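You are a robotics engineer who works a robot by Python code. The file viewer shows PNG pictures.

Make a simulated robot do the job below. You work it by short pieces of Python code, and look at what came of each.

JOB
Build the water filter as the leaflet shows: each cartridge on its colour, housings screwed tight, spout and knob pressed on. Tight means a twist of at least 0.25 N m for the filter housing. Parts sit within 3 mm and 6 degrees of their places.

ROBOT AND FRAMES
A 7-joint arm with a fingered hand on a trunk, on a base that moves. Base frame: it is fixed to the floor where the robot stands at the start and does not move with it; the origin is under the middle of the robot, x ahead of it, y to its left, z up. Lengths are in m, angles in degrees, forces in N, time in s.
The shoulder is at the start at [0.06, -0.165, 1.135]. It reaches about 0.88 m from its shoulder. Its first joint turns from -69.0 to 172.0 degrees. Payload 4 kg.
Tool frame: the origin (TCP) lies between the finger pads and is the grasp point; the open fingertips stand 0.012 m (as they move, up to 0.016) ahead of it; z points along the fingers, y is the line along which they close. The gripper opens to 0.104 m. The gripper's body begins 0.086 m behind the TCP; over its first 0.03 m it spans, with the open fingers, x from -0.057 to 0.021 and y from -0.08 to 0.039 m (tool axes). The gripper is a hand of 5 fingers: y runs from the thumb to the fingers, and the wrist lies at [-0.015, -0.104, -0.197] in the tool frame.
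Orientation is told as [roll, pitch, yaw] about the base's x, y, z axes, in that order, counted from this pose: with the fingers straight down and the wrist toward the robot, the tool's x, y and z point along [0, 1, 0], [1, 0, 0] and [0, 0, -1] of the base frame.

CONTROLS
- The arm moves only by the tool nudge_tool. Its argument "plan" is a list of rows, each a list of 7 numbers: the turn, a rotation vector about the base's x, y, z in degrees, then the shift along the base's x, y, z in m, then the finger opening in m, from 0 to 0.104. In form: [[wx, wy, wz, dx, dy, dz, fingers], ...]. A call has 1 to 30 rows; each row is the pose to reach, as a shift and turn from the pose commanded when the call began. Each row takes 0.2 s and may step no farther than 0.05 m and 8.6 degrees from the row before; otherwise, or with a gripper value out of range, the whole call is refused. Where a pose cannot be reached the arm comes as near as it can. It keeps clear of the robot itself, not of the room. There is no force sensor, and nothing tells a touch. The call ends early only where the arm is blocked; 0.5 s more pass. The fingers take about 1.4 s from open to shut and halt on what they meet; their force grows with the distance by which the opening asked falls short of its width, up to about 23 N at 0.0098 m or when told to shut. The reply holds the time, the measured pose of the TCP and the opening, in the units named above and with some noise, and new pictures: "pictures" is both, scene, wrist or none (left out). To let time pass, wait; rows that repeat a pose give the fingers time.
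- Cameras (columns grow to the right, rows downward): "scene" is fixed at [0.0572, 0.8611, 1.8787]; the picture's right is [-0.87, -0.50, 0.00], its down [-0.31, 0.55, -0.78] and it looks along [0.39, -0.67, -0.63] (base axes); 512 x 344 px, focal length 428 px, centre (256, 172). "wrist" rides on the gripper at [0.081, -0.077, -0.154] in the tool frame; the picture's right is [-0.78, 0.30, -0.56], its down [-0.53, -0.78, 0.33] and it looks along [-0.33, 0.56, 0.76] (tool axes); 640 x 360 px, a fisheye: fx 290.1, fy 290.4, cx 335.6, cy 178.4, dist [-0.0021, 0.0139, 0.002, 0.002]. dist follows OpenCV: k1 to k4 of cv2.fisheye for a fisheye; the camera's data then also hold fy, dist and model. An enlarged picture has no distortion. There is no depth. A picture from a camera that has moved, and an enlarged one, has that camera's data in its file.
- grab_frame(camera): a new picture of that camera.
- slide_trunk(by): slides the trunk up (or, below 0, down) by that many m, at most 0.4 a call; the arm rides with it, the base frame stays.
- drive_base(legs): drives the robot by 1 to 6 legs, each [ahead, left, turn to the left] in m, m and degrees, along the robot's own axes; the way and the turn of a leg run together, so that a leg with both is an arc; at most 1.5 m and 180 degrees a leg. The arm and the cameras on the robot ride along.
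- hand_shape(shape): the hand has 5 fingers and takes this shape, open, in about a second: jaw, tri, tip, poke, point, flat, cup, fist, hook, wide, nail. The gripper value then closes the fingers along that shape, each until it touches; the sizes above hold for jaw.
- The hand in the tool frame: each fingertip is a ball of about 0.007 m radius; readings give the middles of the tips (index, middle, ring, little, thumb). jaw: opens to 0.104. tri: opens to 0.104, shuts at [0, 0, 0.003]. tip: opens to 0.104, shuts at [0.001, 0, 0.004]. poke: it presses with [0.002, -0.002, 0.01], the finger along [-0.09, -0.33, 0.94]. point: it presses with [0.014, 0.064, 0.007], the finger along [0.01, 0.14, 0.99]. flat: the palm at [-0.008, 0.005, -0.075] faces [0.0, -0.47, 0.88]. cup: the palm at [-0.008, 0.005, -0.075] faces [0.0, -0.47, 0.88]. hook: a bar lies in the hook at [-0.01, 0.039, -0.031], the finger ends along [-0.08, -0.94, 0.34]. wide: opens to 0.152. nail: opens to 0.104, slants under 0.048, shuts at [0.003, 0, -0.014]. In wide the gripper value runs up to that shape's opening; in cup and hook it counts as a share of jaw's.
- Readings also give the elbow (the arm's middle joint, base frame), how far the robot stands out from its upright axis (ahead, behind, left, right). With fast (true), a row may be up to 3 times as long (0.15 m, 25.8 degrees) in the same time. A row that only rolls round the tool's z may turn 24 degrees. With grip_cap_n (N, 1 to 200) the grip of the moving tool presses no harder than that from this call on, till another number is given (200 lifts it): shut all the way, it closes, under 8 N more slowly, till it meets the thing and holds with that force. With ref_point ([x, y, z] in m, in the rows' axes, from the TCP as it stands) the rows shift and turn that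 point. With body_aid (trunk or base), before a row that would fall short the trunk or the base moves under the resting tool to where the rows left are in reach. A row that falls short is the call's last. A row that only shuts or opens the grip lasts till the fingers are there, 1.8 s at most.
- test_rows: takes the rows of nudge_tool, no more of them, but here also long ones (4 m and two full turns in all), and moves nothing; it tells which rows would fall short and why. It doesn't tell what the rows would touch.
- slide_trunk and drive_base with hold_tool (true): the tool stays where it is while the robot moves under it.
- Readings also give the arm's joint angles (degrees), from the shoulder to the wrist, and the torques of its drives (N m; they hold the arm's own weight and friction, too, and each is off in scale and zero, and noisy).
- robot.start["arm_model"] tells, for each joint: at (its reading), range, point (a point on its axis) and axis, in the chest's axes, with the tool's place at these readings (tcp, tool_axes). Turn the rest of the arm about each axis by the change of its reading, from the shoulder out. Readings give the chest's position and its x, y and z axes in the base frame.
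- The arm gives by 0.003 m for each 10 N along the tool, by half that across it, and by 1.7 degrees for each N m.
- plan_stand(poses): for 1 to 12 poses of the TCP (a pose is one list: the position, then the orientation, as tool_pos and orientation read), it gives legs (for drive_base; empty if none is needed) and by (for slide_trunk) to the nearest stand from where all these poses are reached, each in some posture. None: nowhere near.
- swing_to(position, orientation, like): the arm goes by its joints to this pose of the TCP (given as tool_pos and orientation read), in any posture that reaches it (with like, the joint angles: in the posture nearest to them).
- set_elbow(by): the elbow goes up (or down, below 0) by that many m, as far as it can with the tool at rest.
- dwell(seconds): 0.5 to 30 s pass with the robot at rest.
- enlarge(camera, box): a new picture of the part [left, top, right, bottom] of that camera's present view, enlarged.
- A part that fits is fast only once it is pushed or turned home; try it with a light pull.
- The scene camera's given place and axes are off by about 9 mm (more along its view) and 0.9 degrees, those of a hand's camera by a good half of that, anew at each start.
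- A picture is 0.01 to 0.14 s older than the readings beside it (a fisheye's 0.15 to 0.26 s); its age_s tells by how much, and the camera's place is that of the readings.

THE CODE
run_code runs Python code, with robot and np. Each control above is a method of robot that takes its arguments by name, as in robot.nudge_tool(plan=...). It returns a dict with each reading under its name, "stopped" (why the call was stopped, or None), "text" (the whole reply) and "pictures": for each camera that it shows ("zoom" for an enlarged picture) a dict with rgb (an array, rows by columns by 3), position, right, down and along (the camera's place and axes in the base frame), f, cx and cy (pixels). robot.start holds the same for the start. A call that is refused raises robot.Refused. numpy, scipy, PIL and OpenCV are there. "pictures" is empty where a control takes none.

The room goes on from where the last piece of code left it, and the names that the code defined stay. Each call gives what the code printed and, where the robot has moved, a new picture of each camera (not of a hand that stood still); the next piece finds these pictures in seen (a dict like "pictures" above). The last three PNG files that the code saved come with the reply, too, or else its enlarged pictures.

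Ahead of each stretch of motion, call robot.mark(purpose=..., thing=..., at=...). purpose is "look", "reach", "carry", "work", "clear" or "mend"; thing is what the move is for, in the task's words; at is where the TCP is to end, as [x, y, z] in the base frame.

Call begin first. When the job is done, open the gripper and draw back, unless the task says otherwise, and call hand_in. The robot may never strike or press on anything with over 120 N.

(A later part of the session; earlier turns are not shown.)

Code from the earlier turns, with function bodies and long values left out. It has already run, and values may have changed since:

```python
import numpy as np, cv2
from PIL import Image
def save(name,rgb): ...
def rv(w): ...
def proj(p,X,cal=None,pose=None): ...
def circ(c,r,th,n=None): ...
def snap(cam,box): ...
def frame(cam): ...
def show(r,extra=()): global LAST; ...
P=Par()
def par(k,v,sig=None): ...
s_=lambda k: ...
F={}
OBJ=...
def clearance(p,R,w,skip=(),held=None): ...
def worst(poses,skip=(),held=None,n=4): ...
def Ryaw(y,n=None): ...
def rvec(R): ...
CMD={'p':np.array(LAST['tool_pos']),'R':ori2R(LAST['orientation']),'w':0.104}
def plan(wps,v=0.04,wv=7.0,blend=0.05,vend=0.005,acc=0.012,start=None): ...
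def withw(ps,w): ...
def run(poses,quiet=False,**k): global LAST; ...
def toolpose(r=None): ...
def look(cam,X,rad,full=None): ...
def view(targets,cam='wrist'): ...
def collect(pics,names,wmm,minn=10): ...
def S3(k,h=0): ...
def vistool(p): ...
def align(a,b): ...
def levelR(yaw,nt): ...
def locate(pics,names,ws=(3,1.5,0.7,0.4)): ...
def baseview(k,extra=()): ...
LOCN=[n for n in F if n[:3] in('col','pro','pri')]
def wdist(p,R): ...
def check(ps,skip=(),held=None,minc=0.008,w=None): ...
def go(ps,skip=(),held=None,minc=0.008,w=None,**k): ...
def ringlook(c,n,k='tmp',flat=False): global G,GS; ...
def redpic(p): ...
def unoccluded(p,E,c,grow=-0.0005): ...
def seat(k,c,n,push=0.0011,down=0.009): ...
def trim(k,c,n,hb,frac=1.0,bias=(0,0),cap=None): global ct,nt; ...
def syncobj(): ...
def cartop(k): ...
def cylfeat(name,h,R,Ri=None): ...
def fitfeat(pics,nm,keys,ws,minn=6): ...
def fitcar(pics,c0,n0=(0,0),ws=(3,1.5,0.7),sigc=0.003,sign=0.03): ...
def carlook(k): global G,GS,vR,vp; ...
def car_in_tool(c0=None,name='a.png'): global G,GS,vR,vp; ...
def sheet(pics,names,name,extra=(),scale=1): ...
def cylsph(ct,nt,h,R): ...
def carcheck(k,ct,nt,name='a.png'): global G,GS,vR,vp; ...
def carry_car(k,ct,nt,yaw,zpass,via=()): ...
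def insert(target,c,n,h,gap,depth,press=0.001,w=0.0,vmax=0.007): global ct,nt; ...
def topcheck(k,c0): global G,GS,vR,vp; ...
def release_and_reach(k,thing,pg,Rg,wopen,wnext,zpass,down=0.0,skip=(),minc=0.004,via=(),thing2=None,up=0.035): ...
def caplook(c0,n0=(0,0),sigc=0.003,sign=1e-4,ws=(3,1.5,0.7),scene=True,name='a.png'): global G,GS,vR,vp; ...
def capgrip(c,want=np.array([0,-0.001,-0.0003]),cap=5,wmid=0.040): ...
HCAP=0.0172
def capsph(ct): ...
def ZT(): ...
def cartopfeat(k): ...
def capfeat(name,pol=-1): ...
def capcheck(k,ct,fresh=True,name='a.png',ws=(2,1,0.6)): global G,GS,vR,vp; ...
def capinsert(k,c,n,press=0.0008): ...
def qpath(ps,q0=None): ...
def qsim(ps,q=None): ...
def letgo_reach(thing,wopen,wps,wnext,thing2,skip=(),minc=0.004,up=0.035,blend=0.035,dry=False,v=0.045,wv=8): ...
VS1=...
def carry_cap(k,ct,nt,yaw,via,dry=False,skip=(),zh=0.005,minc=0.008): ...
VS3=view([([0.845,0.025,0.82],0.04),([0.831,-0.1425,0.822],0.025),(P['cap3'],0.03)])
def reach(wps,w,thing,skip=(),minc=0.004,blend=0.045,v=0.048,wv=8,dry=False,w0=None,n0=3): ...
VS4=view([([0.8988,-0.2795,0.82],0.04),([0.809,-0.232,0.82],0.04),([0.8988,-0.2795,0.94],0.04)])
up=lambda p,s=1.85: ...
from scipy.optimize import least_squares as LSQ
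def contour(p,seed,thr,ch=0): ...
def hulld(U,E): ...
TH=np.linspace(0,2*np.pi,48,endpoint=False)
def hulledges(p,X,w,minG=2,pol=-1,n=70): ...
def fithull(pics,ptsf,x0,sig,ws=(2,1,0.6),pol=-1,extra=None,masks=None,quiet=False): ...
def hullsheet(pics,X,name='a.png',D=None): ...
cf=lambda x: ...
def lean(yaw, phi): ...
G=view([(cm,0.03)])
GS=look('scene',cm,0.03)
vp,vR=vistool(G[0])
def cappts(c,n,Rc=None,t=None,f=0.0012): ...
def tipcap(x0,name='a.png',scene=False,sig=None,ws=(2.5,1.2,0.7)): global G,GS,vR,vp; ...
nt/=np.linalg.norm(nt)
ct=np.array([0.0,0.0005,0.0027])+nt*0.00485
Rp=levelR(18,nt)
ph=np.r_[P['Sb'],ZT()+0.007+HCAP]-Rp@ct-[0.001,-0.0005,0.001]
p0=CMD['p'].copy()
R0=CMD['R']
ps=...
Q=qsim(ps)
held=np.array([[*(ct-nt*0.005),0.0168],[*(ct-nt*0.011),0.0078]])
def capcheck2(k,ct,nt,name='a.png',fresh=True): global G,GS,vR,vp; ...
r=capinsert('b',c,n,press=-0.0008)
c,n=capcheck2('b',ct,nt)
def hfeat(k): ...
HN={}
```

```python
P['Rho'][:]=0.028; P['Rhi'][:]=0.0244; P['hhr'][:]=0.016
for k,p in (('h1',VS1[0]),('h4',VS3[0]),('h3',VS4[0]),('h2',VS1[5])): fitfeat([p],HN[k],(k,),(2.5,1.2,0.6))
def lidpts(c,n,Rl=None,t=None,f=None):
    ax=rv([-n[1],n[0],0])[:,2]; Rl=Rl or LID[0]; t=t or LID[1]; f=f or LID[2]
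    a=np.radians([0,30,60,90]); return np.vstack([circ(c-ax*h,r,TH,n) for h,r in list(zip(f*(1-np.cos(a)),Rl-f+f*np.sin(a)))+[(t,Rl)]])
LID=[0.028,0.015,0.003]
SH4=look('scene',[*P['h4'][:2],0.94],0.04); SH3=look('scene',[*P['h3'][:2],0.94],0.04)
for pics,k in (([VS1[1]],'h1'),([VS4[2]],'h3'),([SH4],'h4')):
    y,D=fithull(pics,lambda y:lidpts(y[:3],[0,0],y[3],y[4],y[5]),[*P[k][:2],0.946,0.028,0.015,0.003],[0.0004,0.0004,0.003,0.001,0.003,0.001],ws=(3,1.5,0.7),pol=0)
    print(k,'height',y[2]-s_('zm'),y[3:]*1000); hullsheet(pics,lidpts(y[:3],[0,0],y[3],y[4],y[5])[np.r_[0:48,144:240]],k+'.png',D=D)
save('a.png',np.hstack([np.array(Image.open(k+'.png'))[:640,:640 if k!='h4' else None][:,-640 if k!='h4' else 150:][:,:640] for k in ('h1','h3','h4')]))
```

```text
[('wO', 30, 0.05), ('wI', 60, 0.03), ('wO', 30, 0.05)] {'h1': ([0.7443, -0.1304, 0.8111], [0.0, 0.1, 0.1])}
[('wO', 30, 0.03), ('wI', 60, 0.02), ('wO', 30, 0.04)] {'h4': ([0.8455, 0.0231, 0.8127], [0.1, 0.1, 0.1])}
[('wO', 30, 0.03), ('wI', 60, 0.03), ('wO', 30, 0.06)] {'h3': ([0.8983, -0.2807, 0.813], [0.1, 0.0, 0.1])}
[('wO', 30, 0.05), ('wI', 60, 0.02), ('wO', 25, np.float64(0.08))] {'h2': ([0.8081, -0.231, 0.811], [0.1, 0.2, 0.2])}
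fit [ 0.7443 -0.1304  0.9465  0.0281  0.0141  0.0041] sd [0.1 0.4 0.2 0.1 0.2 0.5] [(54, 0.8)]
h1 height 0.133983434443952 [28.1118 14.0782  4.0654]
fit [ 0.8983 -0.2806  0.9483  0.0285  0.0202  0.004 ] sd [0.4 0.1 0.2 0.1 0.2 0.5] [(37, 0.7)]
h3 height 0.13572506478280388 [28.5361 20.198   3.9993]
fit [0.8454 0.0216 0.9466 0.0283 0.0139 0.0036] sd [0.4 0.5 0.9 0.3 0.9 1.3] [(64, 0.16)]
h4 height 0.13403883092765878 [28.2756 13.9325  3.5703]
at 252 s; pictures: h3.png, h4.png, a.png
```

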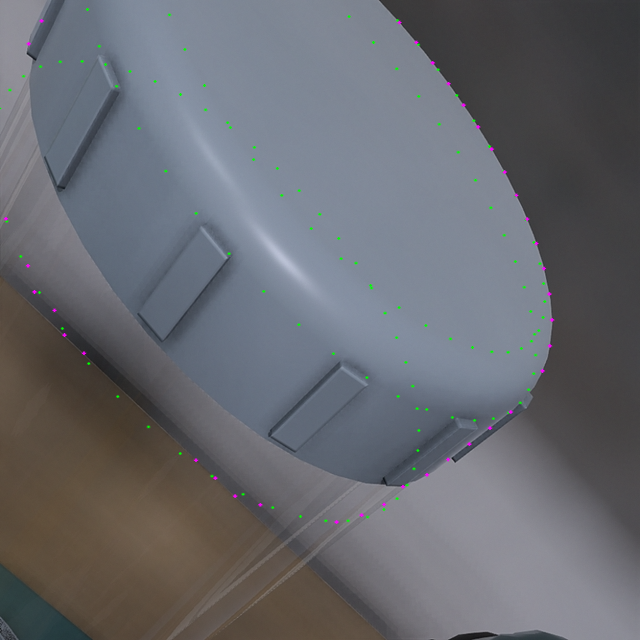

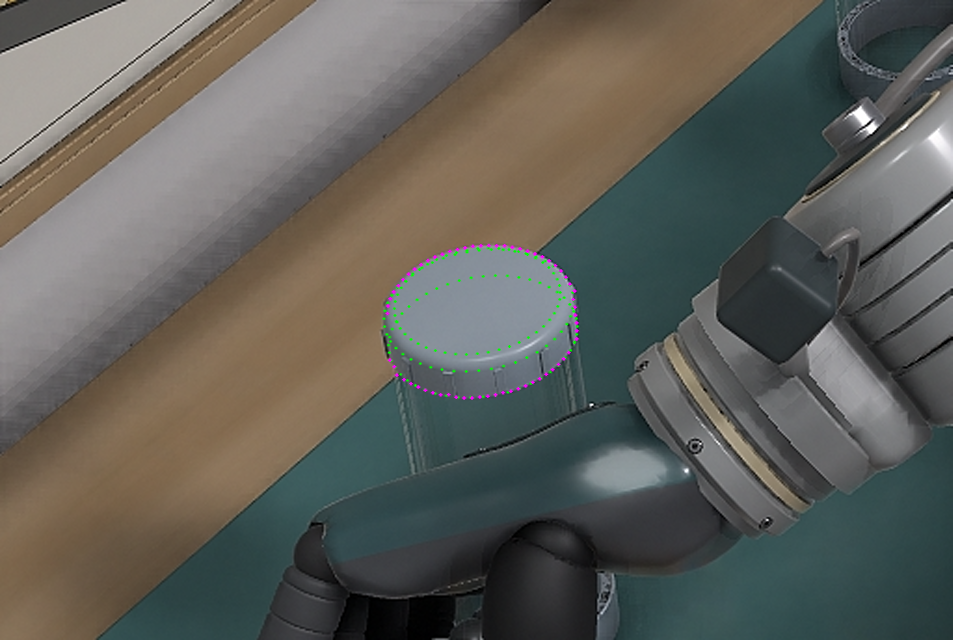

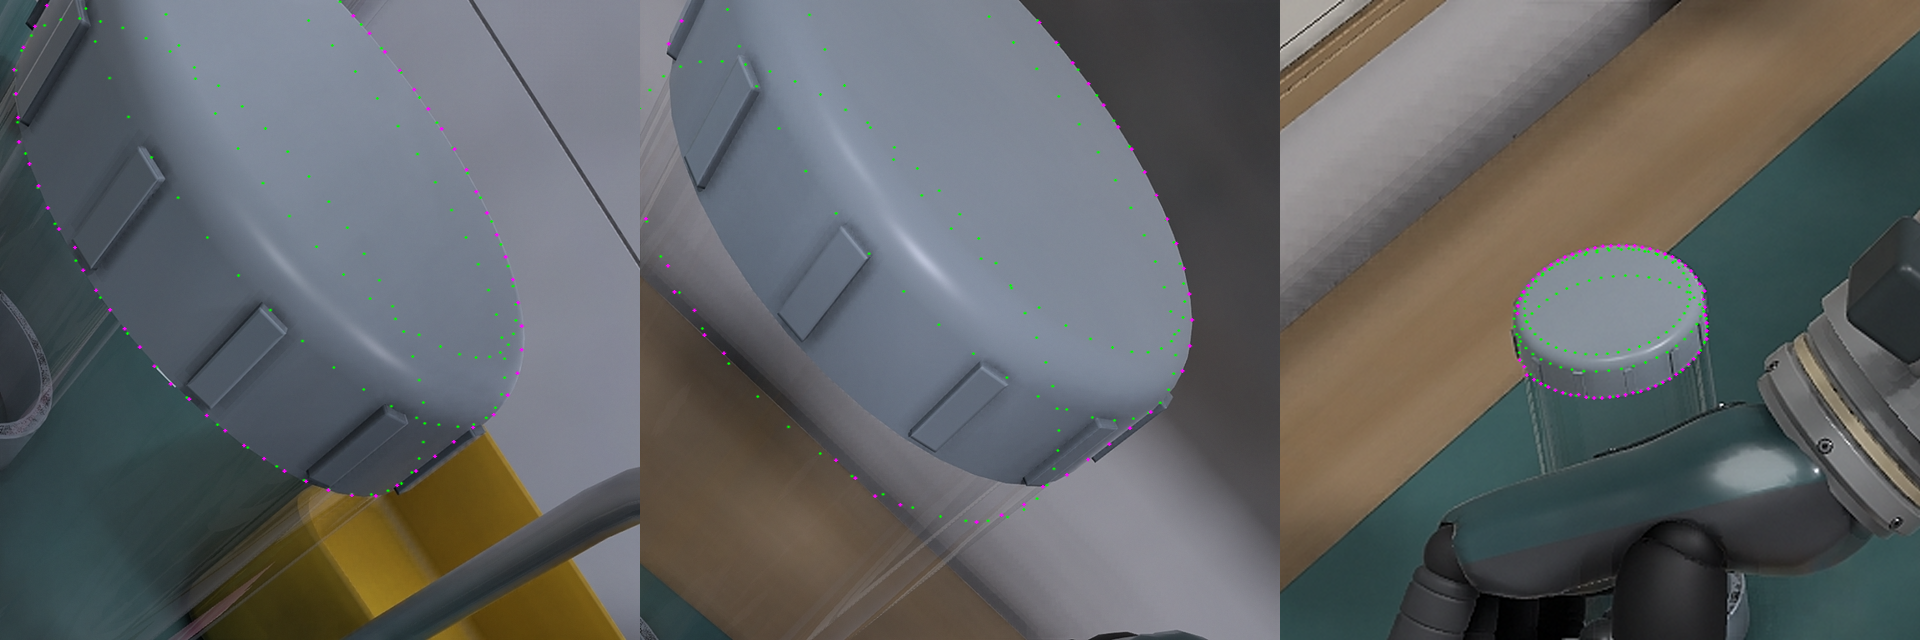

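```python
LID=[0.0281,0.014,0.004]; HH=0.1345
for k in ['h1','h2','h3','h4']: OBJ[k]=[*P[k][:2],0.029,s_('zm')+HH]
OBJ['carb'][3]=ZT()+0.009
q_nom=np.array([73.2,44.2,-75.1,102.3,50.7,-70.8,51.3])
for k in 'kwbo':
    p=np.r_[P['S'+k],0.975]; print(k)
    for ys in (np.arange(30,181,15),np.arange(30,-106,-15)):
        Q=qsim([(p,Ryaw(y),0) for y in ys for _ in (0,1)],q_nom)[1::2]
        for y,q in zip(ys,Q):
            if y>=105 or y<=-15: print('   ',y,q.round(0),round(wdist(p,Ryaw(y)),3),round(clearance(p,Ryaw(y),0.07)['ledge'][0],3))
for k in ['h1','h2','h3','h4']:
    print(k,[(int(y),worst([(np.r_[P[k][:2],0.939+dz],Ryaw(y),0.072) for dz in(0,0.03)],skip=[k],n=1)[0]) for y in range(-30,151,30)])
```

```text
k
    105 [ 73.  40. -68.  76. 103. -72. -51.   0.] 0.545 0.049
    120 [ 74.  36. -67.  68. 107. -82. -67.   0.] 0.572 0.028
    135 [ 76.  30. -68.  58. 109. -92. -83.   0.] 0.596 0.013
    150 [  79.   25.  -71.   49.  110. -101.  -99.    0.] 0.618 0.005
    165 [  82.   19.  -76.   40.  109. -109. -115.    0.] 0.635 0.004
    180 [  85.   13.  -86.   32.  112. -113. -132.    6.] 0.647 0.011
    -15 [  78.   33.  -81.   97.   43. -101.   98.    0.] 0.469 0.102
    -30 [  80.   28.  -84.   91.   47. -107.  111.    0.] 0.491 0.11
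    -45 [  84.   24.  -88.   84.   55. -112.  125.    0.] 0.517 0.114
    -60 [  89.   20.  -96.   76.   67. -112.  138.    0.] 0.544 0.121
    -75 [  93.   16. -103.   68.   79. -112.  149.    0.] 0.571 0.089
    -90 [  95.   12. -108.   59.   90. -112.  158.    0.] 0.596 0.058
    -105 [  95.    8. -113.   49.  101. -113.  167.    0.] 0.618 0.031
w
    105 [ 75.  27. -69.  69.  98. -70. -45.   0.] 0.568 0.066
    120 [ 76.  22. -68.  59. 103. -79. -64.   0.] 0.596 0.045
    135 [ 78.  16. -68.  47. 106. -90. -81.   0.] 0.622 0.03
    150 [  81.    8.  -70.   32.  106. -100. -100.    0.] 0.646 0.028
    165 [  85.   -3.  -72.   10.  102. -109. -122.    6.] 0.666 0.035
    180 [  84.    0.  -75.   21.  101. -113. -129.   19.] 0.681 0.035
    -15 [  80.   17.  -82.   83.   43. -102.  100.    0.] 0.521 0.121
    -30 [  82.   12.  -85.   76.   48. -107.  112.    0.] 0.546 0.127
    -45 [  84.    8.  -88.   67.   54. -111.  124.    0.] 0.573 0.133
    -60 [  88.    3.  -94.   57.   65. -113.  135.    0.] 0.6 0.138
    -75 [  90.   -2. -101.   45.   77. -113.  144.    1.] 0.626 0.146
    -90 [  91.   -9. -108.   30.   88. -113.  149.    9.] 0.649 0.136
    -105 [  86.  -21. -111.    4.   90. -113.  146.   31.] 0.669 0.104
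b
    105 [ 72.  51. -73. 100. 101. -64. -37.   0.] 0.454 0.141
    120 [ 72.  47. -71.  94. 107. -73. -54.   0.] 0.481 0.12
    135 [ 73.  42. -71.  87. 111. -82. -69.   0.] 0.506 0.104
    150 [ 74.  38. -72.  81. 113. -91. -82.   0.] 0.528 0.096
    165 [ 77.  33. -76.  76. 115. -99. -95.   0.] 0.546 0.095
    180 [  80.   29.  -81.   72.  115. -105. -108.    0.] 0.559 0.102
    -15 [  79.   35.  -85.  115.   48. -109.  113.    0.] 0.39 0.193
    -30 [  87.   31.  -93.  110.   58. -111.  130.    0.] 0.414 0.201
    -45 [  93.   26. -101.  104.   70. -111.  145.    0.] 0.441 0.205
    -60 [  97.   22. -106.   97.   81. -110.  157.    0.] 0.468 0.2
    -75 [ 100.   19. -111.   90.   92. -109.  168.    0.] 0.494 0.169
    -90 [ 110.   12. -127.   84.  111.  -99.  170.   24.] 0.518 0.141
    -105 [ 118.    2. -145.   78.  137.  -88.  170.   35.] 0.538 0.12
o
    105 [ 75.  36. -76.  94.  95. -62. -28.   0.] 0.482 0.157
    120 [ 74.  33. -73.  86. 103. -70. -47.   0.] 0.509 0.136
    135 [ 75.  28. -73.  79. 108. -80. -64.   0.] 0.536 0.121
    150 [ 76.  24. -73.  71. 111. -89. -79.   0.] 0.561 0.113
    165 [ 78.  19. -76.  64. 112. -98. -93.   0.] 0.582 0.118
    180 [  81.   14.  -80.   58.  113. -105. -107.    0.] 0.598 0.12
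    -15 [  82.   19.  -88.  101.   50. -109.  116.    0.] 0.452 0.21
    -30 [  88.   14.  -94.   95.   61. -111.  132.    0.] 0.478 0.217
    -45 [  93.   10. -101.   88.   73. -111.  145.    0.] 0.505 0.222
    -60 [  96.    6. -105.   80.   84. -110.  156.    0.] 0.532 0.228
    -75 [  98.    3. -110.   73.   95. -110.  166.    0.] 0.557 0.223
    -90 [ 103.   -1. -121.   65.  112. -105.  170.   16.] 0.579 0.191
    -105 [ 111.  -11. -145.   59.  142.  -96.  170.   17.] 0.596 0.161
h1 [(-30, ('h2', (0.0371, 0, 12))), (0, ('h2', (0.0482, 0, 42))), (30, ('spout', (0.0416, 0, 20))), (60, ('spout', (0.0321, 0, 20))), (90, ('spout', (0.0418, 0, 20))), (120, ('h2', (0.0387, 0, 20))), (150, ('h2', (0.0459, 0, 20)))]
h2 [(-30, ('h3', (0.0204, 0, 12))), (0, ('h3', (0.0226, 0, 12))), (30, ('h3', (0.0387, 0, 42))), (60, ('h3', (0.038, 0, 39))), (90, ('h1', (0.0424, 0, 1))), (120, ('ledge', (0.0282, 0, 62))), (150, ('ledge', (0.0048, 0, 62)))]
h3 [(-30, ('ledge', (0.0188, 1, 4))), (0, ('ledge', (0.0066, 0, 14))), (30, ('ledge', (0.0089, 1, 14))), (60, ('ledge', (0.0049, 1, 45))), (90, ('ledge', (-0.0153, 0, 62))), (120, ('ledge', (-0.0619, 1, 62))), (150, ('ledge', (-0.0853, 1, 62)))]
h4 [(-30, ('ledge', (0.0715, 0, 4))), (0, ('ledge', (0.0594, 1, 14))), (30, ('ledge', (0.0616, 0, 14))), (60, ('ledge', (0.0576, 0, 45))), (90, ('ledge', (0.0375, 1, 62))), (120, ('ledge', (-0.0092, 0, 62))), (150, ('ledge', (-0.0326, 0, 62)))]
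at 252 s; pictures: none, as the robot has not moved
```

```python
p0=CMD['p'].copy(); R0=CMD['R']; Rg=Ryaw(60); ph=np.r_[P['h4'][:2]-[0.0015,-0.0005],0.975]
wps=[(p0+[0,-0.004,0.045],R0),(np.r_[ph[:2],0.992]+[-0.01,0.02,0],rv(rvec(Rg@R0.T)*0.9)@R0),(ph,Rg)]
r=letgo_reach('white cap',0.05,wps,0.07,'filter housing',skip=['carb'],blend=0.03)
r=robot.hand_shape(shape='tri'); show(r); CMD['w']=0.104; print(r['fingertips'])
B1=look('scene',S3('b',0.115),0.03)
par('cp',[*P['Sb'],ZT()+0.0087],[0.002,0.002,0.002]); par('cpn',[0,0],1e-4)
save('a.png',up(B1))
```

```text
[ 49.  68. -79.  96.  24. -52. -21.   0.] [ 72.  78. -70. 127.  99. -29. 105.   0.]
14 rows; clear [('h4', (0.0201, 13, 10)), ('cark', (0.0348, 0, 11)), ('ledge', (0.0591, 13, 45))] wrist dist 0.332..0.472 every row is in reach
t 256.8 pos [0.8457, 0.0236, 0.976] ori [0.2, -0.2, 60.1] w 0.071 stopped None
  q [74.4, 76.6, -78.4, 96.3, 98.2, -51.5, -20.4] tq [8.68, 4.06, 8.33, 0.39, 0.23, 0.52, 0.0]
  err mm [1.7 0.  1. ] deg [0.27 0.07 0.1 ] elbow [0.5603, -0.2817, 1.1954]
t 257.7 pos [0.8456, 0.0238, 0.9762] ori [0.2, -0.3, 60.0] w 0.0935 stopped None
  q [74.5, 76.6, -78.4, 96.3, 98.1, -51.5, -20.3] tq [8.91, 5.08, 8.3, 0.74, 0.4, 0.58, -0.05]
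[[0.0076, 0.0579, 0.0027], [-0.0095, 0.0514, 0.0046], [-0.0244, -0.0068, -0.0548], [-0.0365, -0.0091, -0.0602], [0.0007, -0.0591, 0.002]]
at 258 s; pictures: scene, wrist, a.png
```

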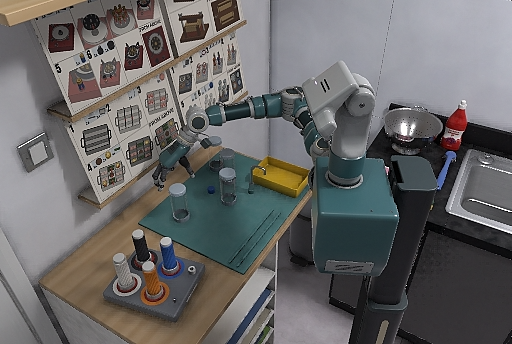

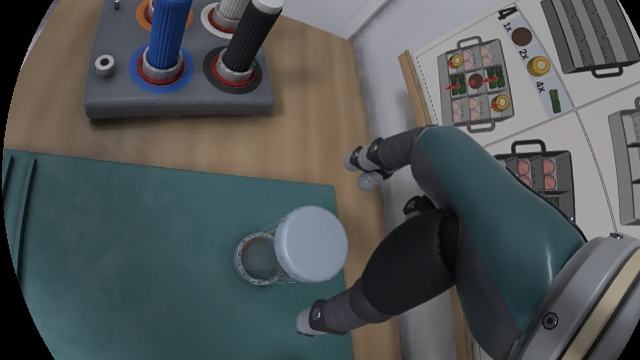

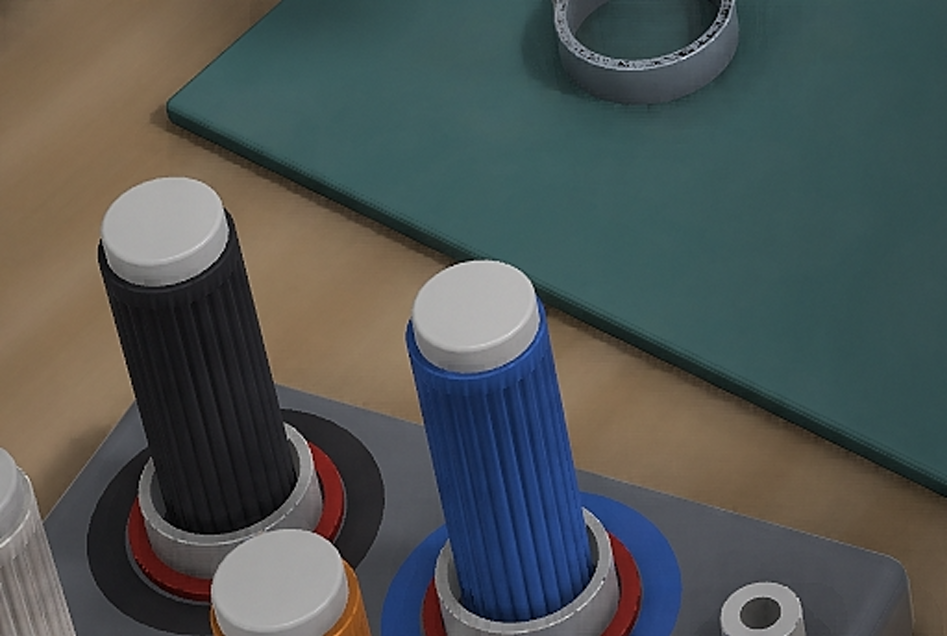

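```python
full=frame('scene'); BS={k:look('scene',S3(k,0.115),0.03,full) for k in 'kbwo'}
for k in 'kbwo':
    y,D=fithull([BS[k]],cf,[*P['S'+k],ZT()+0.009,0,0],[0.0005,0.0005,0.003,0.03,0.03],ws=(1.5,0.8),pol=-1,quiet=True); print(k,((y[:3]-S3(k))*1000).round(1),np.degrees(y[3:]).round(1))
LF=snap('scene',[160,40,250,100]); LF2=snap('scene',[160,80,250,140])
save('b.png',np.vstack([up(LF,2.6),up(LF2,2.6)]))
lf=lambda x:lidpts(x[:3],x[3:])
def houspose(top,ax=(0,0,1.),pics=None,name='a.png',sigt=0.003,sign=0.03,ws=(3,1.5,0.7),scene=True,feats=('BO','TO','TI'),lidmask=None):
    "fits the lid's outline and the foot ring; returns the top centre, the axis and the foot centre"
    global G,GS,vp,vR
    top=np.array(top); ax=np.array(ax,float)
    if pics is None:
        G=view([(top-ax*0.007,0.042),(top-ax*(HH-0.008),0.042)]); vp,vR=vistool(G[0]); pics=G
        GS=look('scene',top-ax*HH/2,0.07)
    y,D=fithull([pics[0]],lf,np.r_[top,ax[:2]],[sigt]*3+[0.004]*2,ws=ws,pol=0,quiet=True)
    par('hf',top-ax*HH,sigt); par('hfn',ax[:2],0.004); nm=hfeat('hf'); fitfeat([pics[1]],['hf'+f for f in feats],('hf','hfn'),ws)
    N=collect([pics[1]],['hf'+f for f in feats],0.6,6); E0=D[0][1]; s0=max(0.5,0.0001*pics[0]['f']/0.18)
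    def f(x):
        a=rv([-x[4],x[3],0])[:,2]; P['hf'][:]=x[:3]-a*HH; P['hfn'][:]=x[3:]
        return np.concatenate([hulld(proj(pics[0],lf(x)),E0)/s0*0.4]+[o()*0.4 for o in N]+[(x-np.r_[top,ax[:2]])/np.r_[[sigt]*3,[sign]*2]])
    a0=y[:3]-P['hf']; a0/=np.linalg.norm(a0)
    s=LSQ(f,np.r_[y[:3],a0[:2]],x_scale=[1e-3]*3+[0.01]*2,loss='cauchy'); x=s.x; f(x); sd=np.sqrt(np.diag(np.linalg.inv(s.jac.T@s.jac)))
    a=rv([-x[4],x[3],0])[:,2]; print('top',x[:3].round(4),'tilt deg',np.degrees(x[3:]).round(2),'sd',(sd*1000).round(1),'foot',(x[:3]-a*HH).round(4),'| top in tool',(vR.T@(x[:3]-vp)*1000).round(1),'axis',(vR.T@a).round(4),'true-cmd',((vp-CMD['p'])*1000).round(1))
    X=np.vstack([lf(x)[np.r_[0:48,192:240]]]+[circ(*F['hf'+q][0]()[:2],TH,x[3:]) for q in('BO','TO','TI')])
    hullsheet(list(pics[:2])+[GS],X,name,D=D); return x[:3],a
top,a=houspose(P['h4']+[0,0,HH],sign=0.003)
```

```text
k [ -0.2  -0.6 119.9] [ 0.7 -0.2]
b [ -0.2  -0.6 120.1] [ 0.9 -0.3]
w [  0.   -0.  120.1] [ 1.5 -0.9]
o [  0.1   0.1 121.3] [ 0.7 -0.5]
[('wO', 28, np.float64(0.06)), ('wO', 13, np.float64(0.04)), ('wI', 54, np.float64(0.04))] {'hf': ([0.8449, 0.0224, 0.8143], [0.1, 0.1, 0.4]), 'hfn': ([0.0027, 0.0006], [3.3, 3.5])}
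top [0.8448 0.0224 0.9496] tilt deg [0.05 0.01] sd [0.1 0.1 0.2 0.7 0.7] foot [0.8447 0.0224 0.8151] | top in tool [ 0.4 -1.1 26.2] axis [ 0.0036  0.0036 -1.    ] true-cmd [ 1.8 -0.5  0.8]
at 263 s; pictures: b.png, a.png
```

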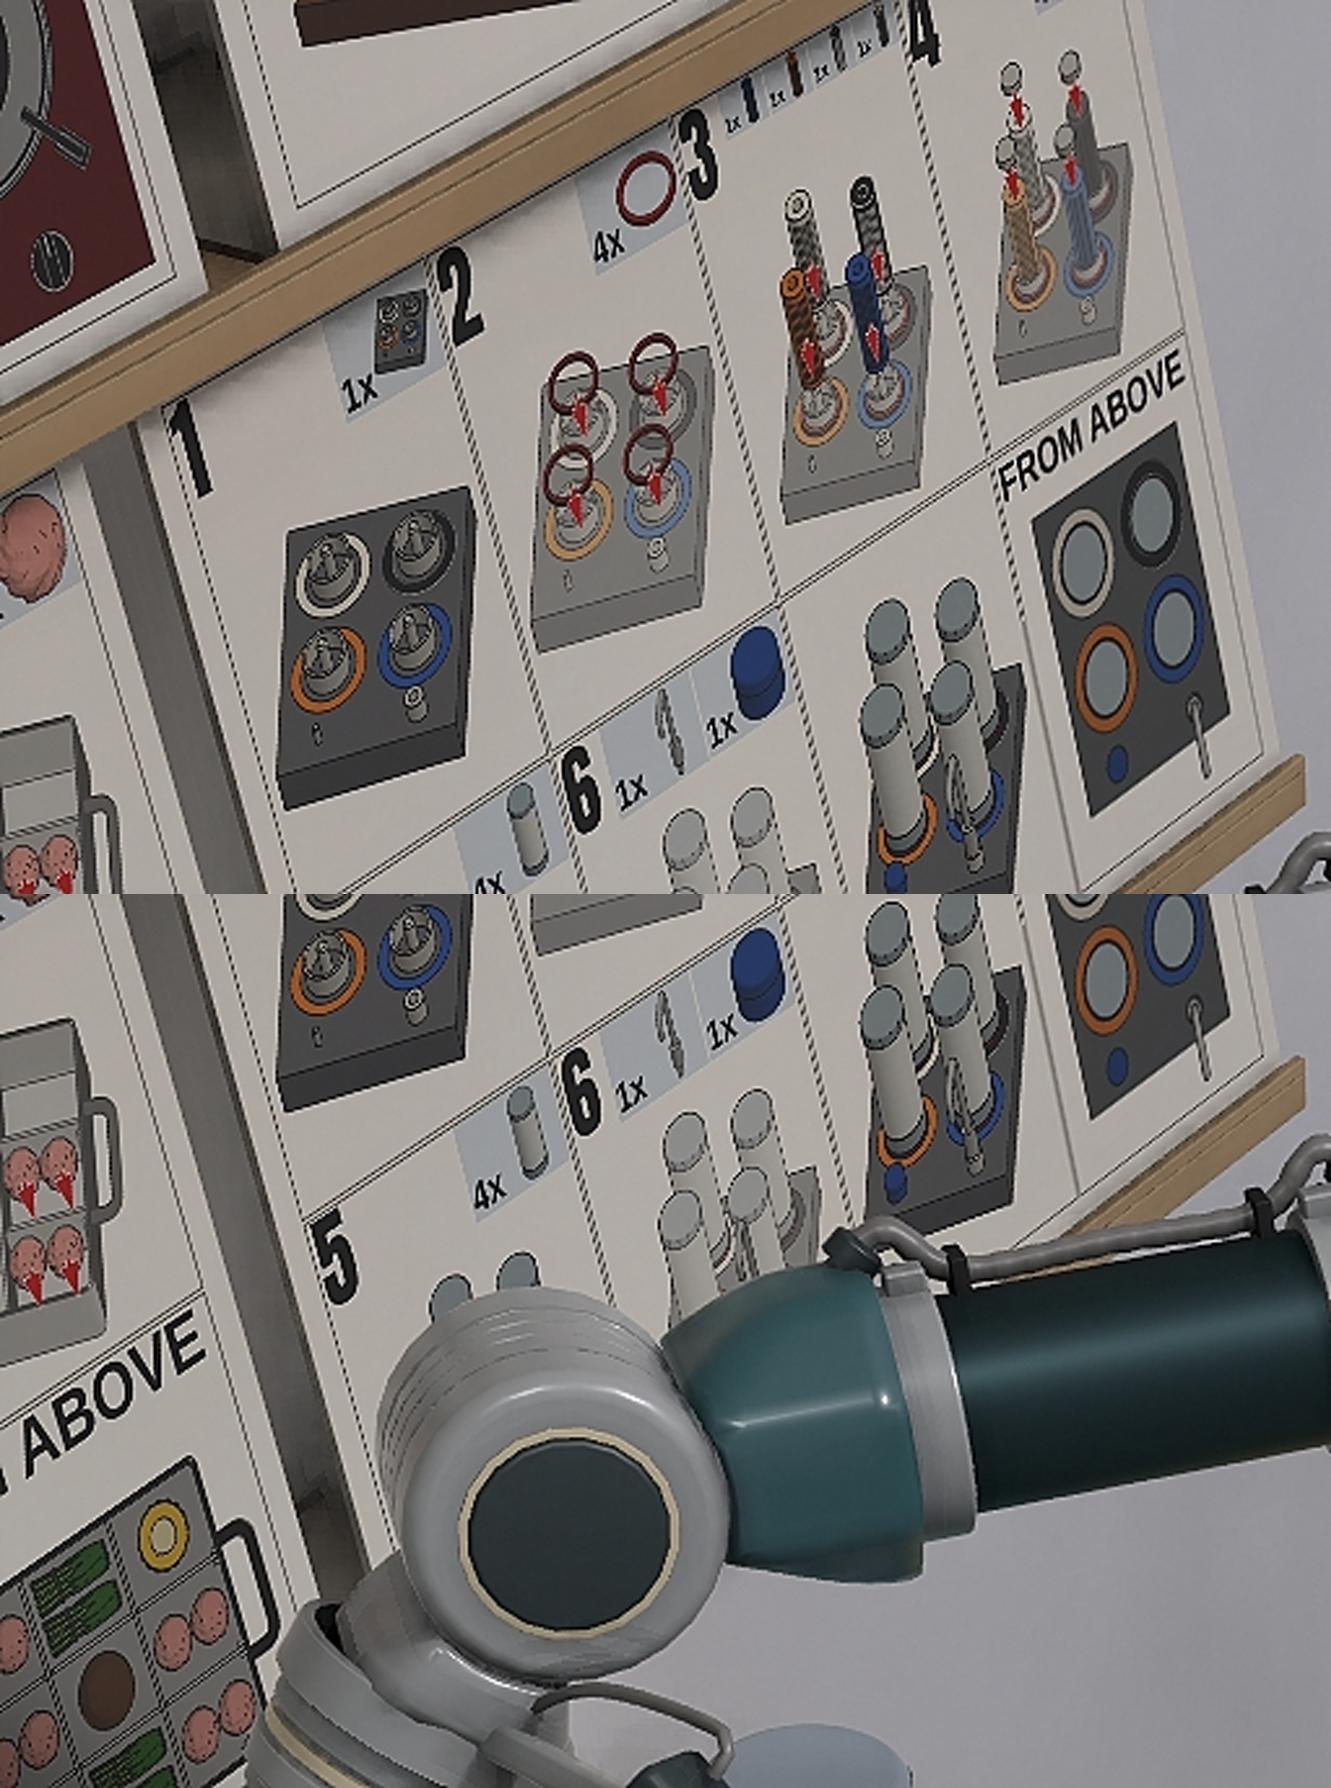

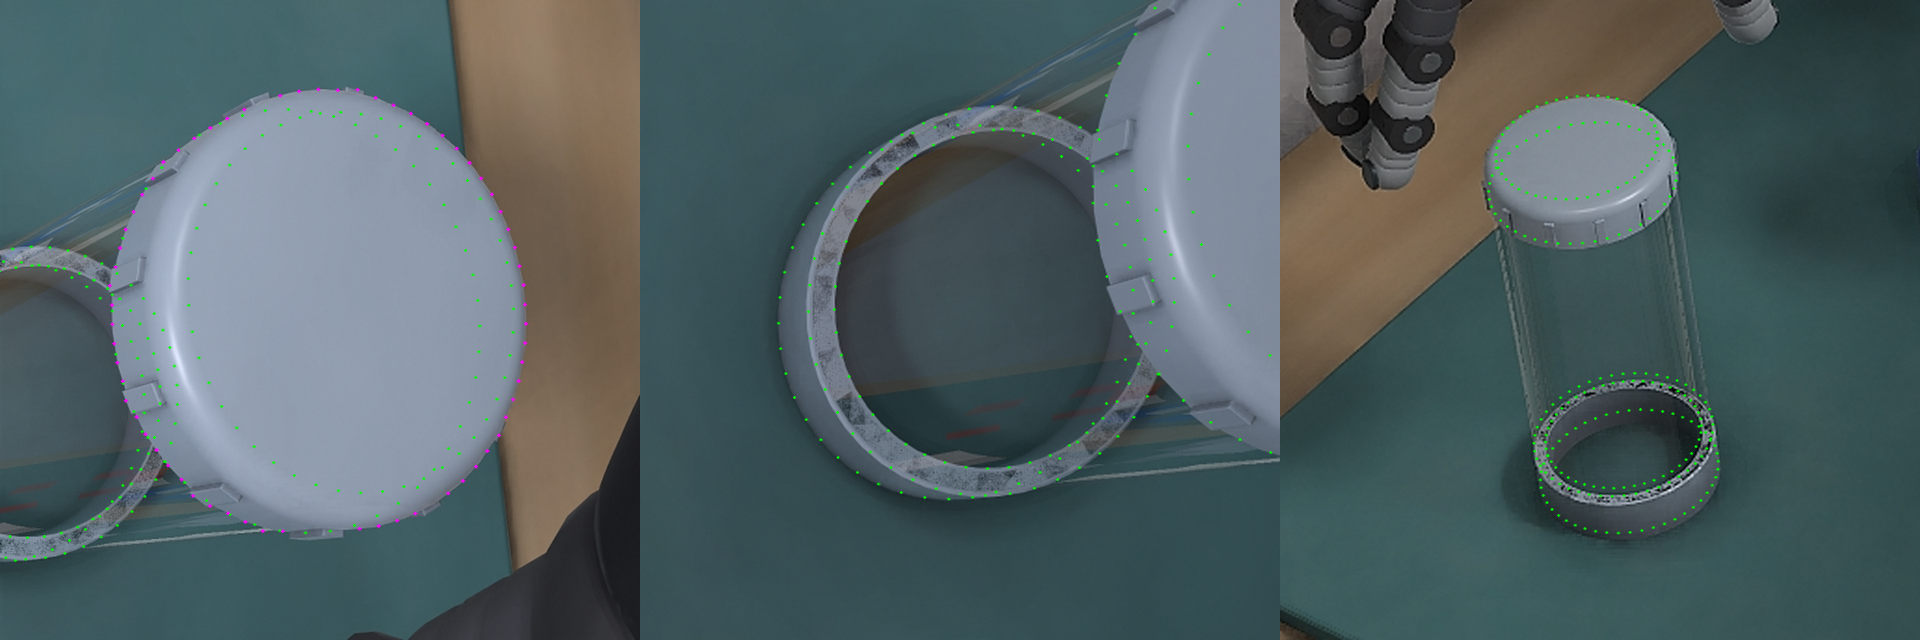

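```python
HG=np.array([0.0,-0.001,-0.0085])
top[2]=0.9482; d=top-(vp+vR@HG); pg=CMD['p']+d; print(d)
robot.mark(purpose='reach',thing='filter housing',at=list(map(float,pg)))
ps=plan([(pg,CMD['R'])],v=0.014,acc=0.007,vend=0.003); ps=[(p,R,0.08 if i<len(ps)-2 else 0.068) for i,(p,R) in enumerate(ps)]
run(ps,quiet=True,grip_cap_n=12)
r=run([(pg,CMD['R'],0.0)],grip_cap_n=12); print(r['fingertips'])
top,a=houspose(top,sign=0.02)
```

```text
[-0.0005  0.0003 -0.0361]
t 265.8 pos [0.8439, 0.0235, 0.9384] ori [0.2, -0.3, 60.0] w 0.0498 stopped None
  q [70.4, 75.9, -79.6, 95.5, 97.5, -46.5, -21.7] tq [8.54, 6.9, 8.13, 0.93, 0.29, 0.54, -0.02]
  err mm [ 0.4 -0.4 -0.5] deg [0.36 0.02 0.  ] elbow [0.5575, -0.2787, 1.1869]
[[0.0093, 0.0285, 0.0044], [-0.0087, 0.0294, 0.0038], [-0.0251, -0.0073, -0.0567], [-0.0351, -0.0078, -0.0633], [0.0, -0.0369, 0.0034]]
[('wO', 30, 0.05), ('wO', 20, 0.05), ('wI', 60, 0.07)] {'hf': ([0.8446, 0.0228, 0.8138], [0.1, 0.1, 0.3]), 'hfn': ([-0.0017, -0.0048], [3.3, 3.5])}
top [0.843  0.02   0.9483] tilt deg [-0.74 -1.23] sd [0.1 0.1 0.2 0.8 0.9] foot [0.8447 0.0229 0.8138] | top in tool [-0.7 -4.2 -9.6] axis [ 0.0047 -0.022  -0.9997] true-cmd [ 1.   0.1 -0.3]
at 266 s; pictures: scene, wrist, a.png
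```

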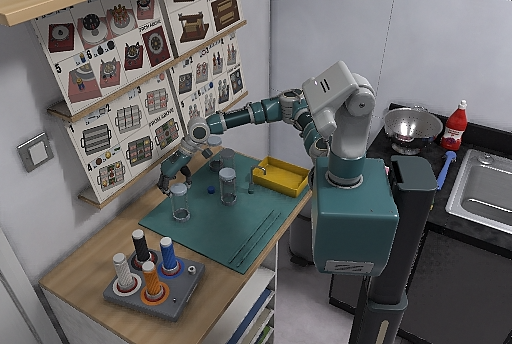

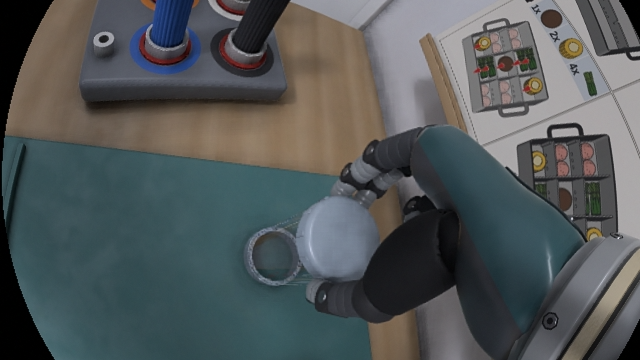

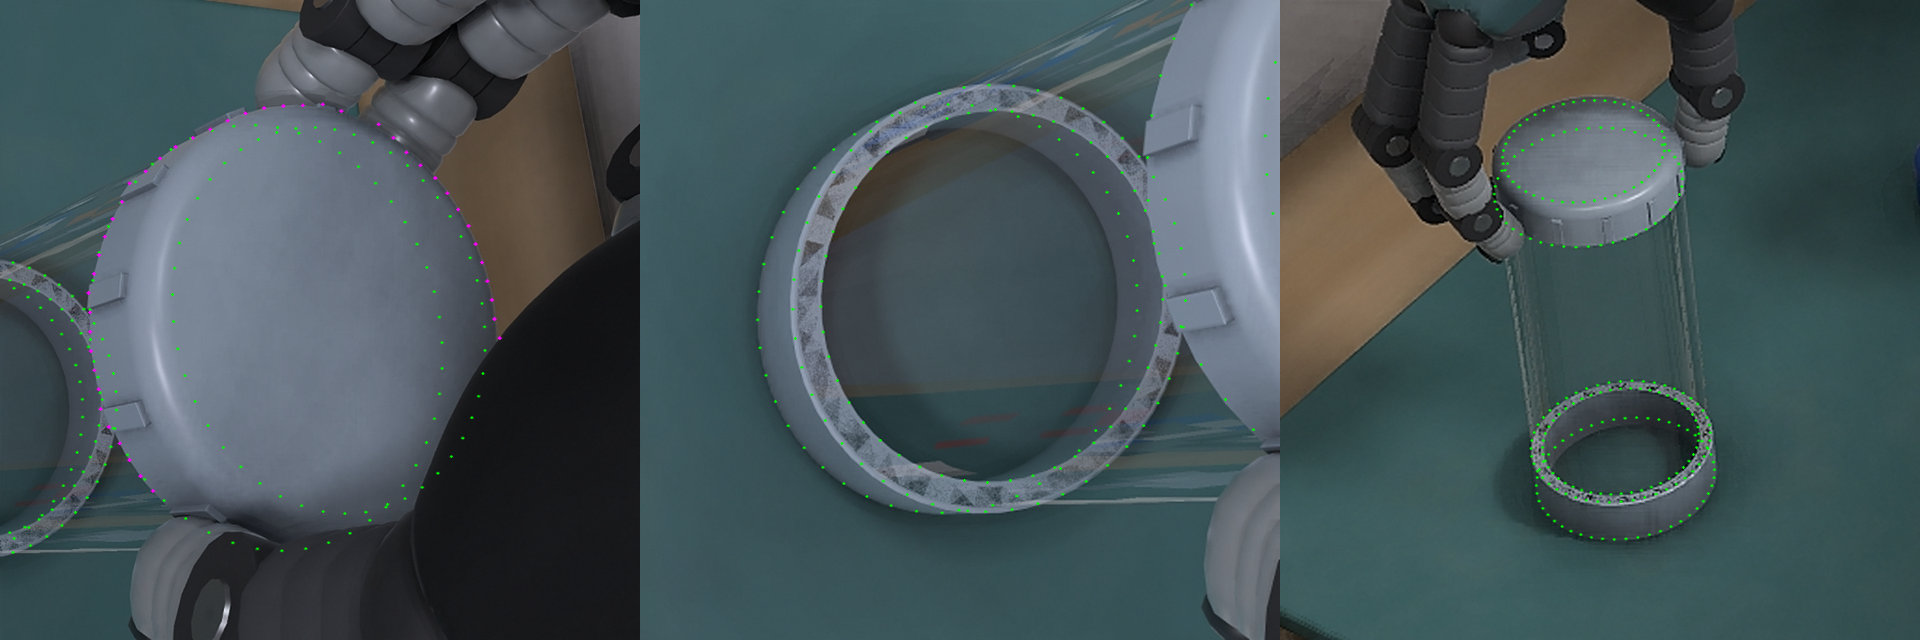

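```python
ct=vR.T@(top-vp); nt=np.array([0.003,-0.01,-1.]); nt/=np.linalg.norm(nt)
def housph(ct,nt): return np.array([[*(ct-nt*t),0.029] for t in np.linspace(0.02,HH-0.02,8)]+[[*(ct-nt*(HH-0.004)+0.024*np.array([np.cos(t),np.sin(t),0])),0.0045] for t in TH[::4]])
def carry_h(k,ct,nt,yaw,via,zfoot,zpass,dry=False,minc=0.006,skip=()):
    Rp=levelR(yaw,nt); ph=np.r_[P['S'+k],zfoot+HH]-Rp@ct-[0.0015,-0.0008,0.001]
    wp=list(via)+([(np.r_[ph[:2],zpass],Rp)] if zpass>ph[2]+0.004 else [])+[(ph,Rp)]
    ps=withw(plan(wp,blend=0.03,v=0.042,wv=7.5,acc=0.009,vend=0.003),0.0)
    Q=qsim(ps); print(Q.min(0).round(),Q.max(0).round())
    check(ps,held=housph(ct,nt),skip=list(skip),w=0.056,minc=minc)
    if dry: return
    robot.mark(purpose='carry',thing='filter housing',at=list(map(float,np.r_[ph[:2],0.975])))
    return run(ps+[ps[-1]])
p0=CMD['p'].copy(); hold=OBJ.pop('h4')
via=[(p0+[0,0,0.05],CMD['R']),(np.array([0.805,0.12,1.105]),Ryaw(88))]
carry_h('k',ct,nt,118,via,0.977,1.115,dry=True,minc=0.0)
```

```text
[ 70.  35. -78.  68.  98. -90. -58.   0.] [ 88.  77. -67.  96. 112. -48. -22.   0.]
15 rows; clear [('cark', (0.0047, 14, 74)), ('ledge', (0.0352, 14, 62)), ('carb', (0.0487, 14, 76))] wrist dist 0.470..0.572 every row is in reach
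at 266 s; pictures: scene, wrist
```

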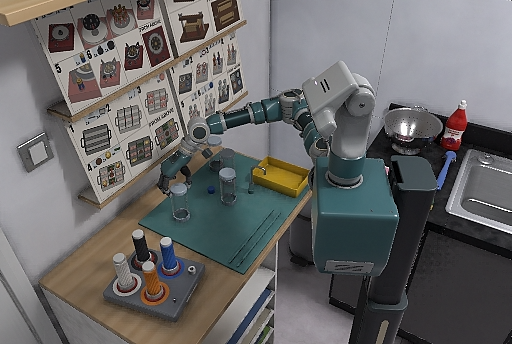

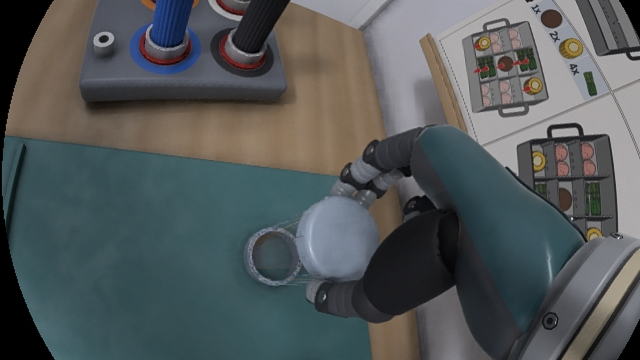

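```python
r=carry_h('k',ct,nt,118,via,0.977,1.115,minc=0.0); print(r['fingertips'])
p,R=toolpose()
top,a=houspose(p+R@ct,R@nt,sign=0.03)
```

```text
[ 70.  35. -78.  68.  98. -90. -58.   0.] [ 88.  77. -67.  96. 112. -48. -22.   0.]
15 rows; clear [('cark', (0.0047, 14, 74)), ('ledge', (0.0352, 14, 62)), ('carb', (0.0487, 14, 76))] wrist dist 0.470..0.572 every row is in reach
t 269.1 pos [0.8053, 0.2593, 1.1008] ori [0.2, 0.2, 118.1] w 0.0474 stopped None
  q [89.9, 35.5, -73.1, 67.8, 115.1, -86.9, -58.4] tq [15.03, -0.01, 7.63, 1.37, 0.98, 0.45, 0.0]
  err mm [ 1.2  0.5 -0. ] deg [0.32 0.2  0.1 ] elbow [0.6756, -0.0689, 1.2192]
[[0.0092, 0.0281, 0.0042], [-0.008, 0.0284, 0.0046], [-0.0243, -0.0053, -0.0651], [-0.0369, -0.0046, -0.071], [0.0, -0.0369, 0.0034]]
[('wO', 30, 0.05), ('wO', 19, 0.11), ('wI', 53, 0.03)] {'hf': ([0.8046, 0.2567, 0.9764], [0.1, 0.1, 0.3]), 'hfn': ([0.0061, -0.0032], [3.6, 3.3])}
top [0.8064 0.2556 1.1112] tilt deg [ 0.81 -0.46] sd [0.1 0.2 0.2 0.8 1. ] foot [0.8045 0.2567 0.9767] | top in tool [ -0.6  -4.6 -10. ] axis [-0.0044 -0.0198 -0.9998] true-cmd [-0.4  0.5  0.3]
at 269 s; pictures: scene, wrist, a.png
```

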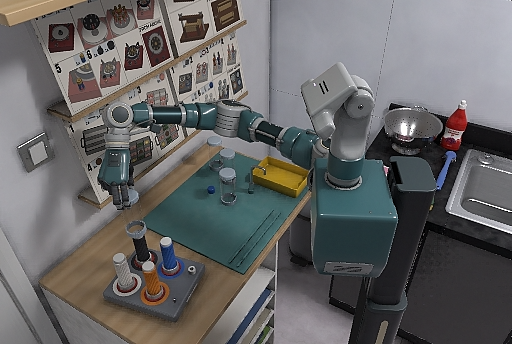

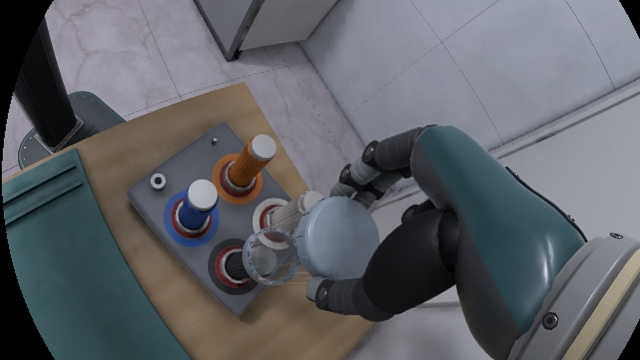

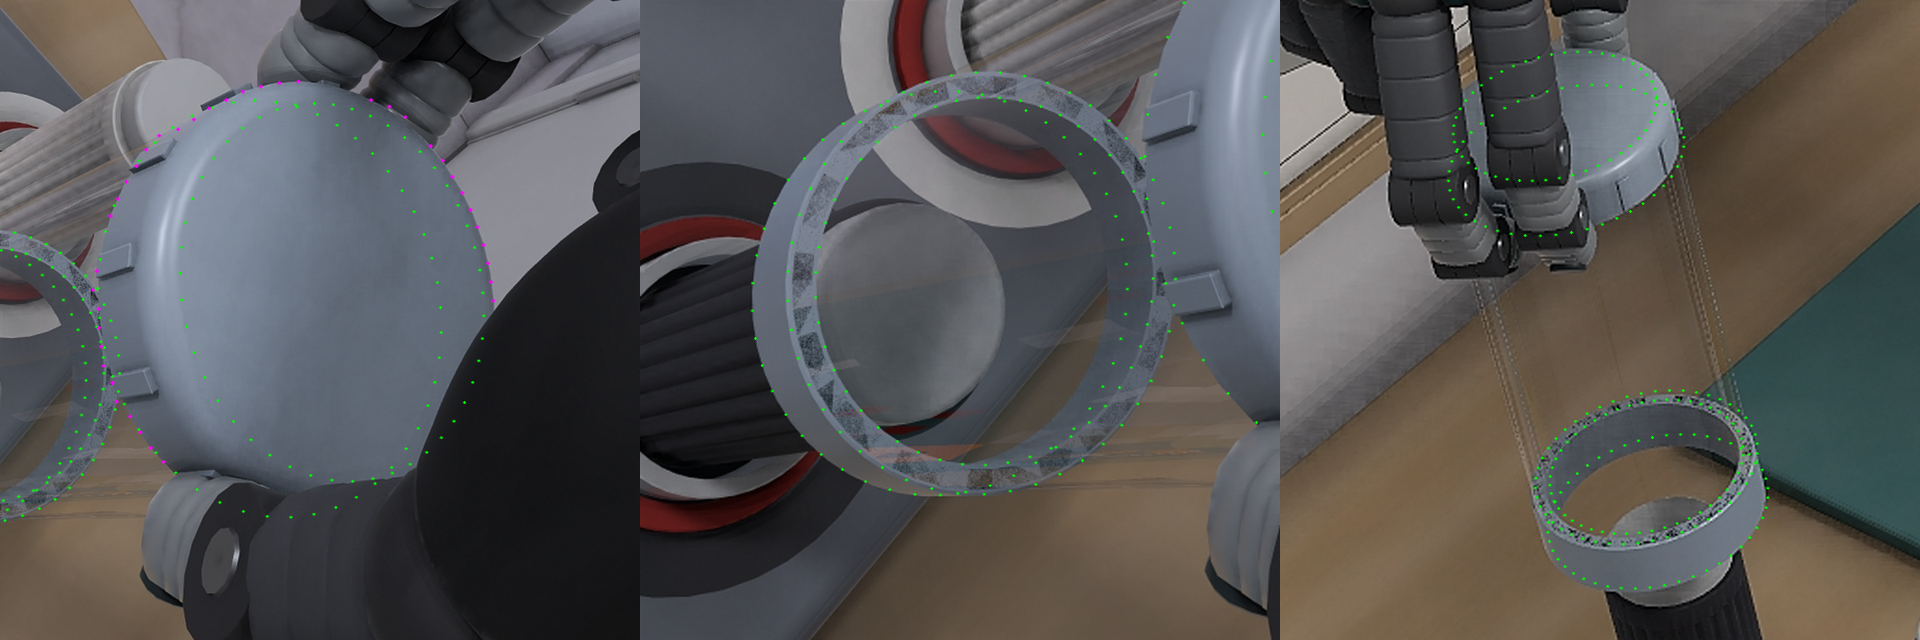

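```python
def houscheck(k,ct,nt,name='a.png',feats=('BO','TO','TI'),sign=0.02,sigt=0.003,ws=(2.5,1.2,0.6),zfoot=None):
    global G,GS,vp,vR
    p,R=toolpose(); top=p+R@ct; ax=R@nt
    G=baseview(k,[(top-ax*0.007,0.042),(top-ax*(HH-0.008),0.042)]); GS=look('scene',top-ax*(HH-0.005),0.03)
    nmz=[n for n in LOCN if n[:3]!='pri' and not(n[:3]=='col' and n[-1] in COVERED)]
    locate(G[:-2],nmz); vp,vR=vistool(G[0])
    top,a=houspose(vp+vR@ct,vR@nt,pics=G[-2:],name=name,sign=sign,sigt=sigt,ws=ws,feats=feats); ft=top-a*HH
    print('FOOT offset mm',((ft[:2]-P['S'+k])*1000).round(2),'TOP offset',((top[:2]-P['S'+k])*1000).round(2),'foot above base mm',round((ft[2]-s_('zb'))*1000,2))
    return top,a
COVERED=set()
top,a=houscheck('k',vR.T@(top-vp),vR.T@a)
def hmove(k,top,a,zfoot,early=0.5,v=0.025,acc=0.008,vend=0.002,hold=1,first=0.01):
    "levels and centres the held housing over the first `first` m, then goes straight down to zfoot"
    global ct,nt
    ct=vR.T@(top-vp); nt=vR.T@a; dR=align(a,[0,0,1]); R=dR@CMD['R']
    pend=CMD['p']+(np.r_[P['S'+k],zfoot+HH]-dR@vR@ct)-vp; drop=CMD['p'][2]-pend[2]
    pa=pend+[0,0,drop-first*0.4]; pb=pend+[0,0,drop-first]
    ps=[((CMD['p']+pa)/2,rv(rvec(dR)/2)@CMD['R']),(pa,R),(pb,R)]+plan([(pend,R)],v=v,acc=acc,vend=vend,start=(pb,R))
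    return run(withw(ps+[ps[-1]]*hold,0.0))
```

```text
{'v100': (24, 0.044)}
v100 [ 0.0014 -0.0006  0.001   0.0001 -0.0016 -0.0009] [0.0006 0.0005 0.0003 0.0014 0.0014 0.0004]
[('wO', 29, 0.05), ('wO', 19, 0.09), ('wI', 54, 0.05)] {'hf': ([0.8064, 0.2563, 0.9772], [0.1, 0.1, 0.3]), 'hfn': ([0.0142, -0.0051], [3.5, 3.3])}
top [0.8081 0.2553 1.112 ] tilt deg [ 0.73 -0.39] sd [0.1 0.2 0.2 0.8 1.3] foot [0.8064 0.2562 0.9776] | top in tool [-0.7 -4.4 -9.8] axis [-0.0053 -0.0187 -0.9998] true-cmd [ 1.3 -0.1  1.4]
FOOT offset mm [-1.76  1.46] TOP offset [-0.05  0.55] foot above base mm 135.48
at 269 s; pictures: a.png
```

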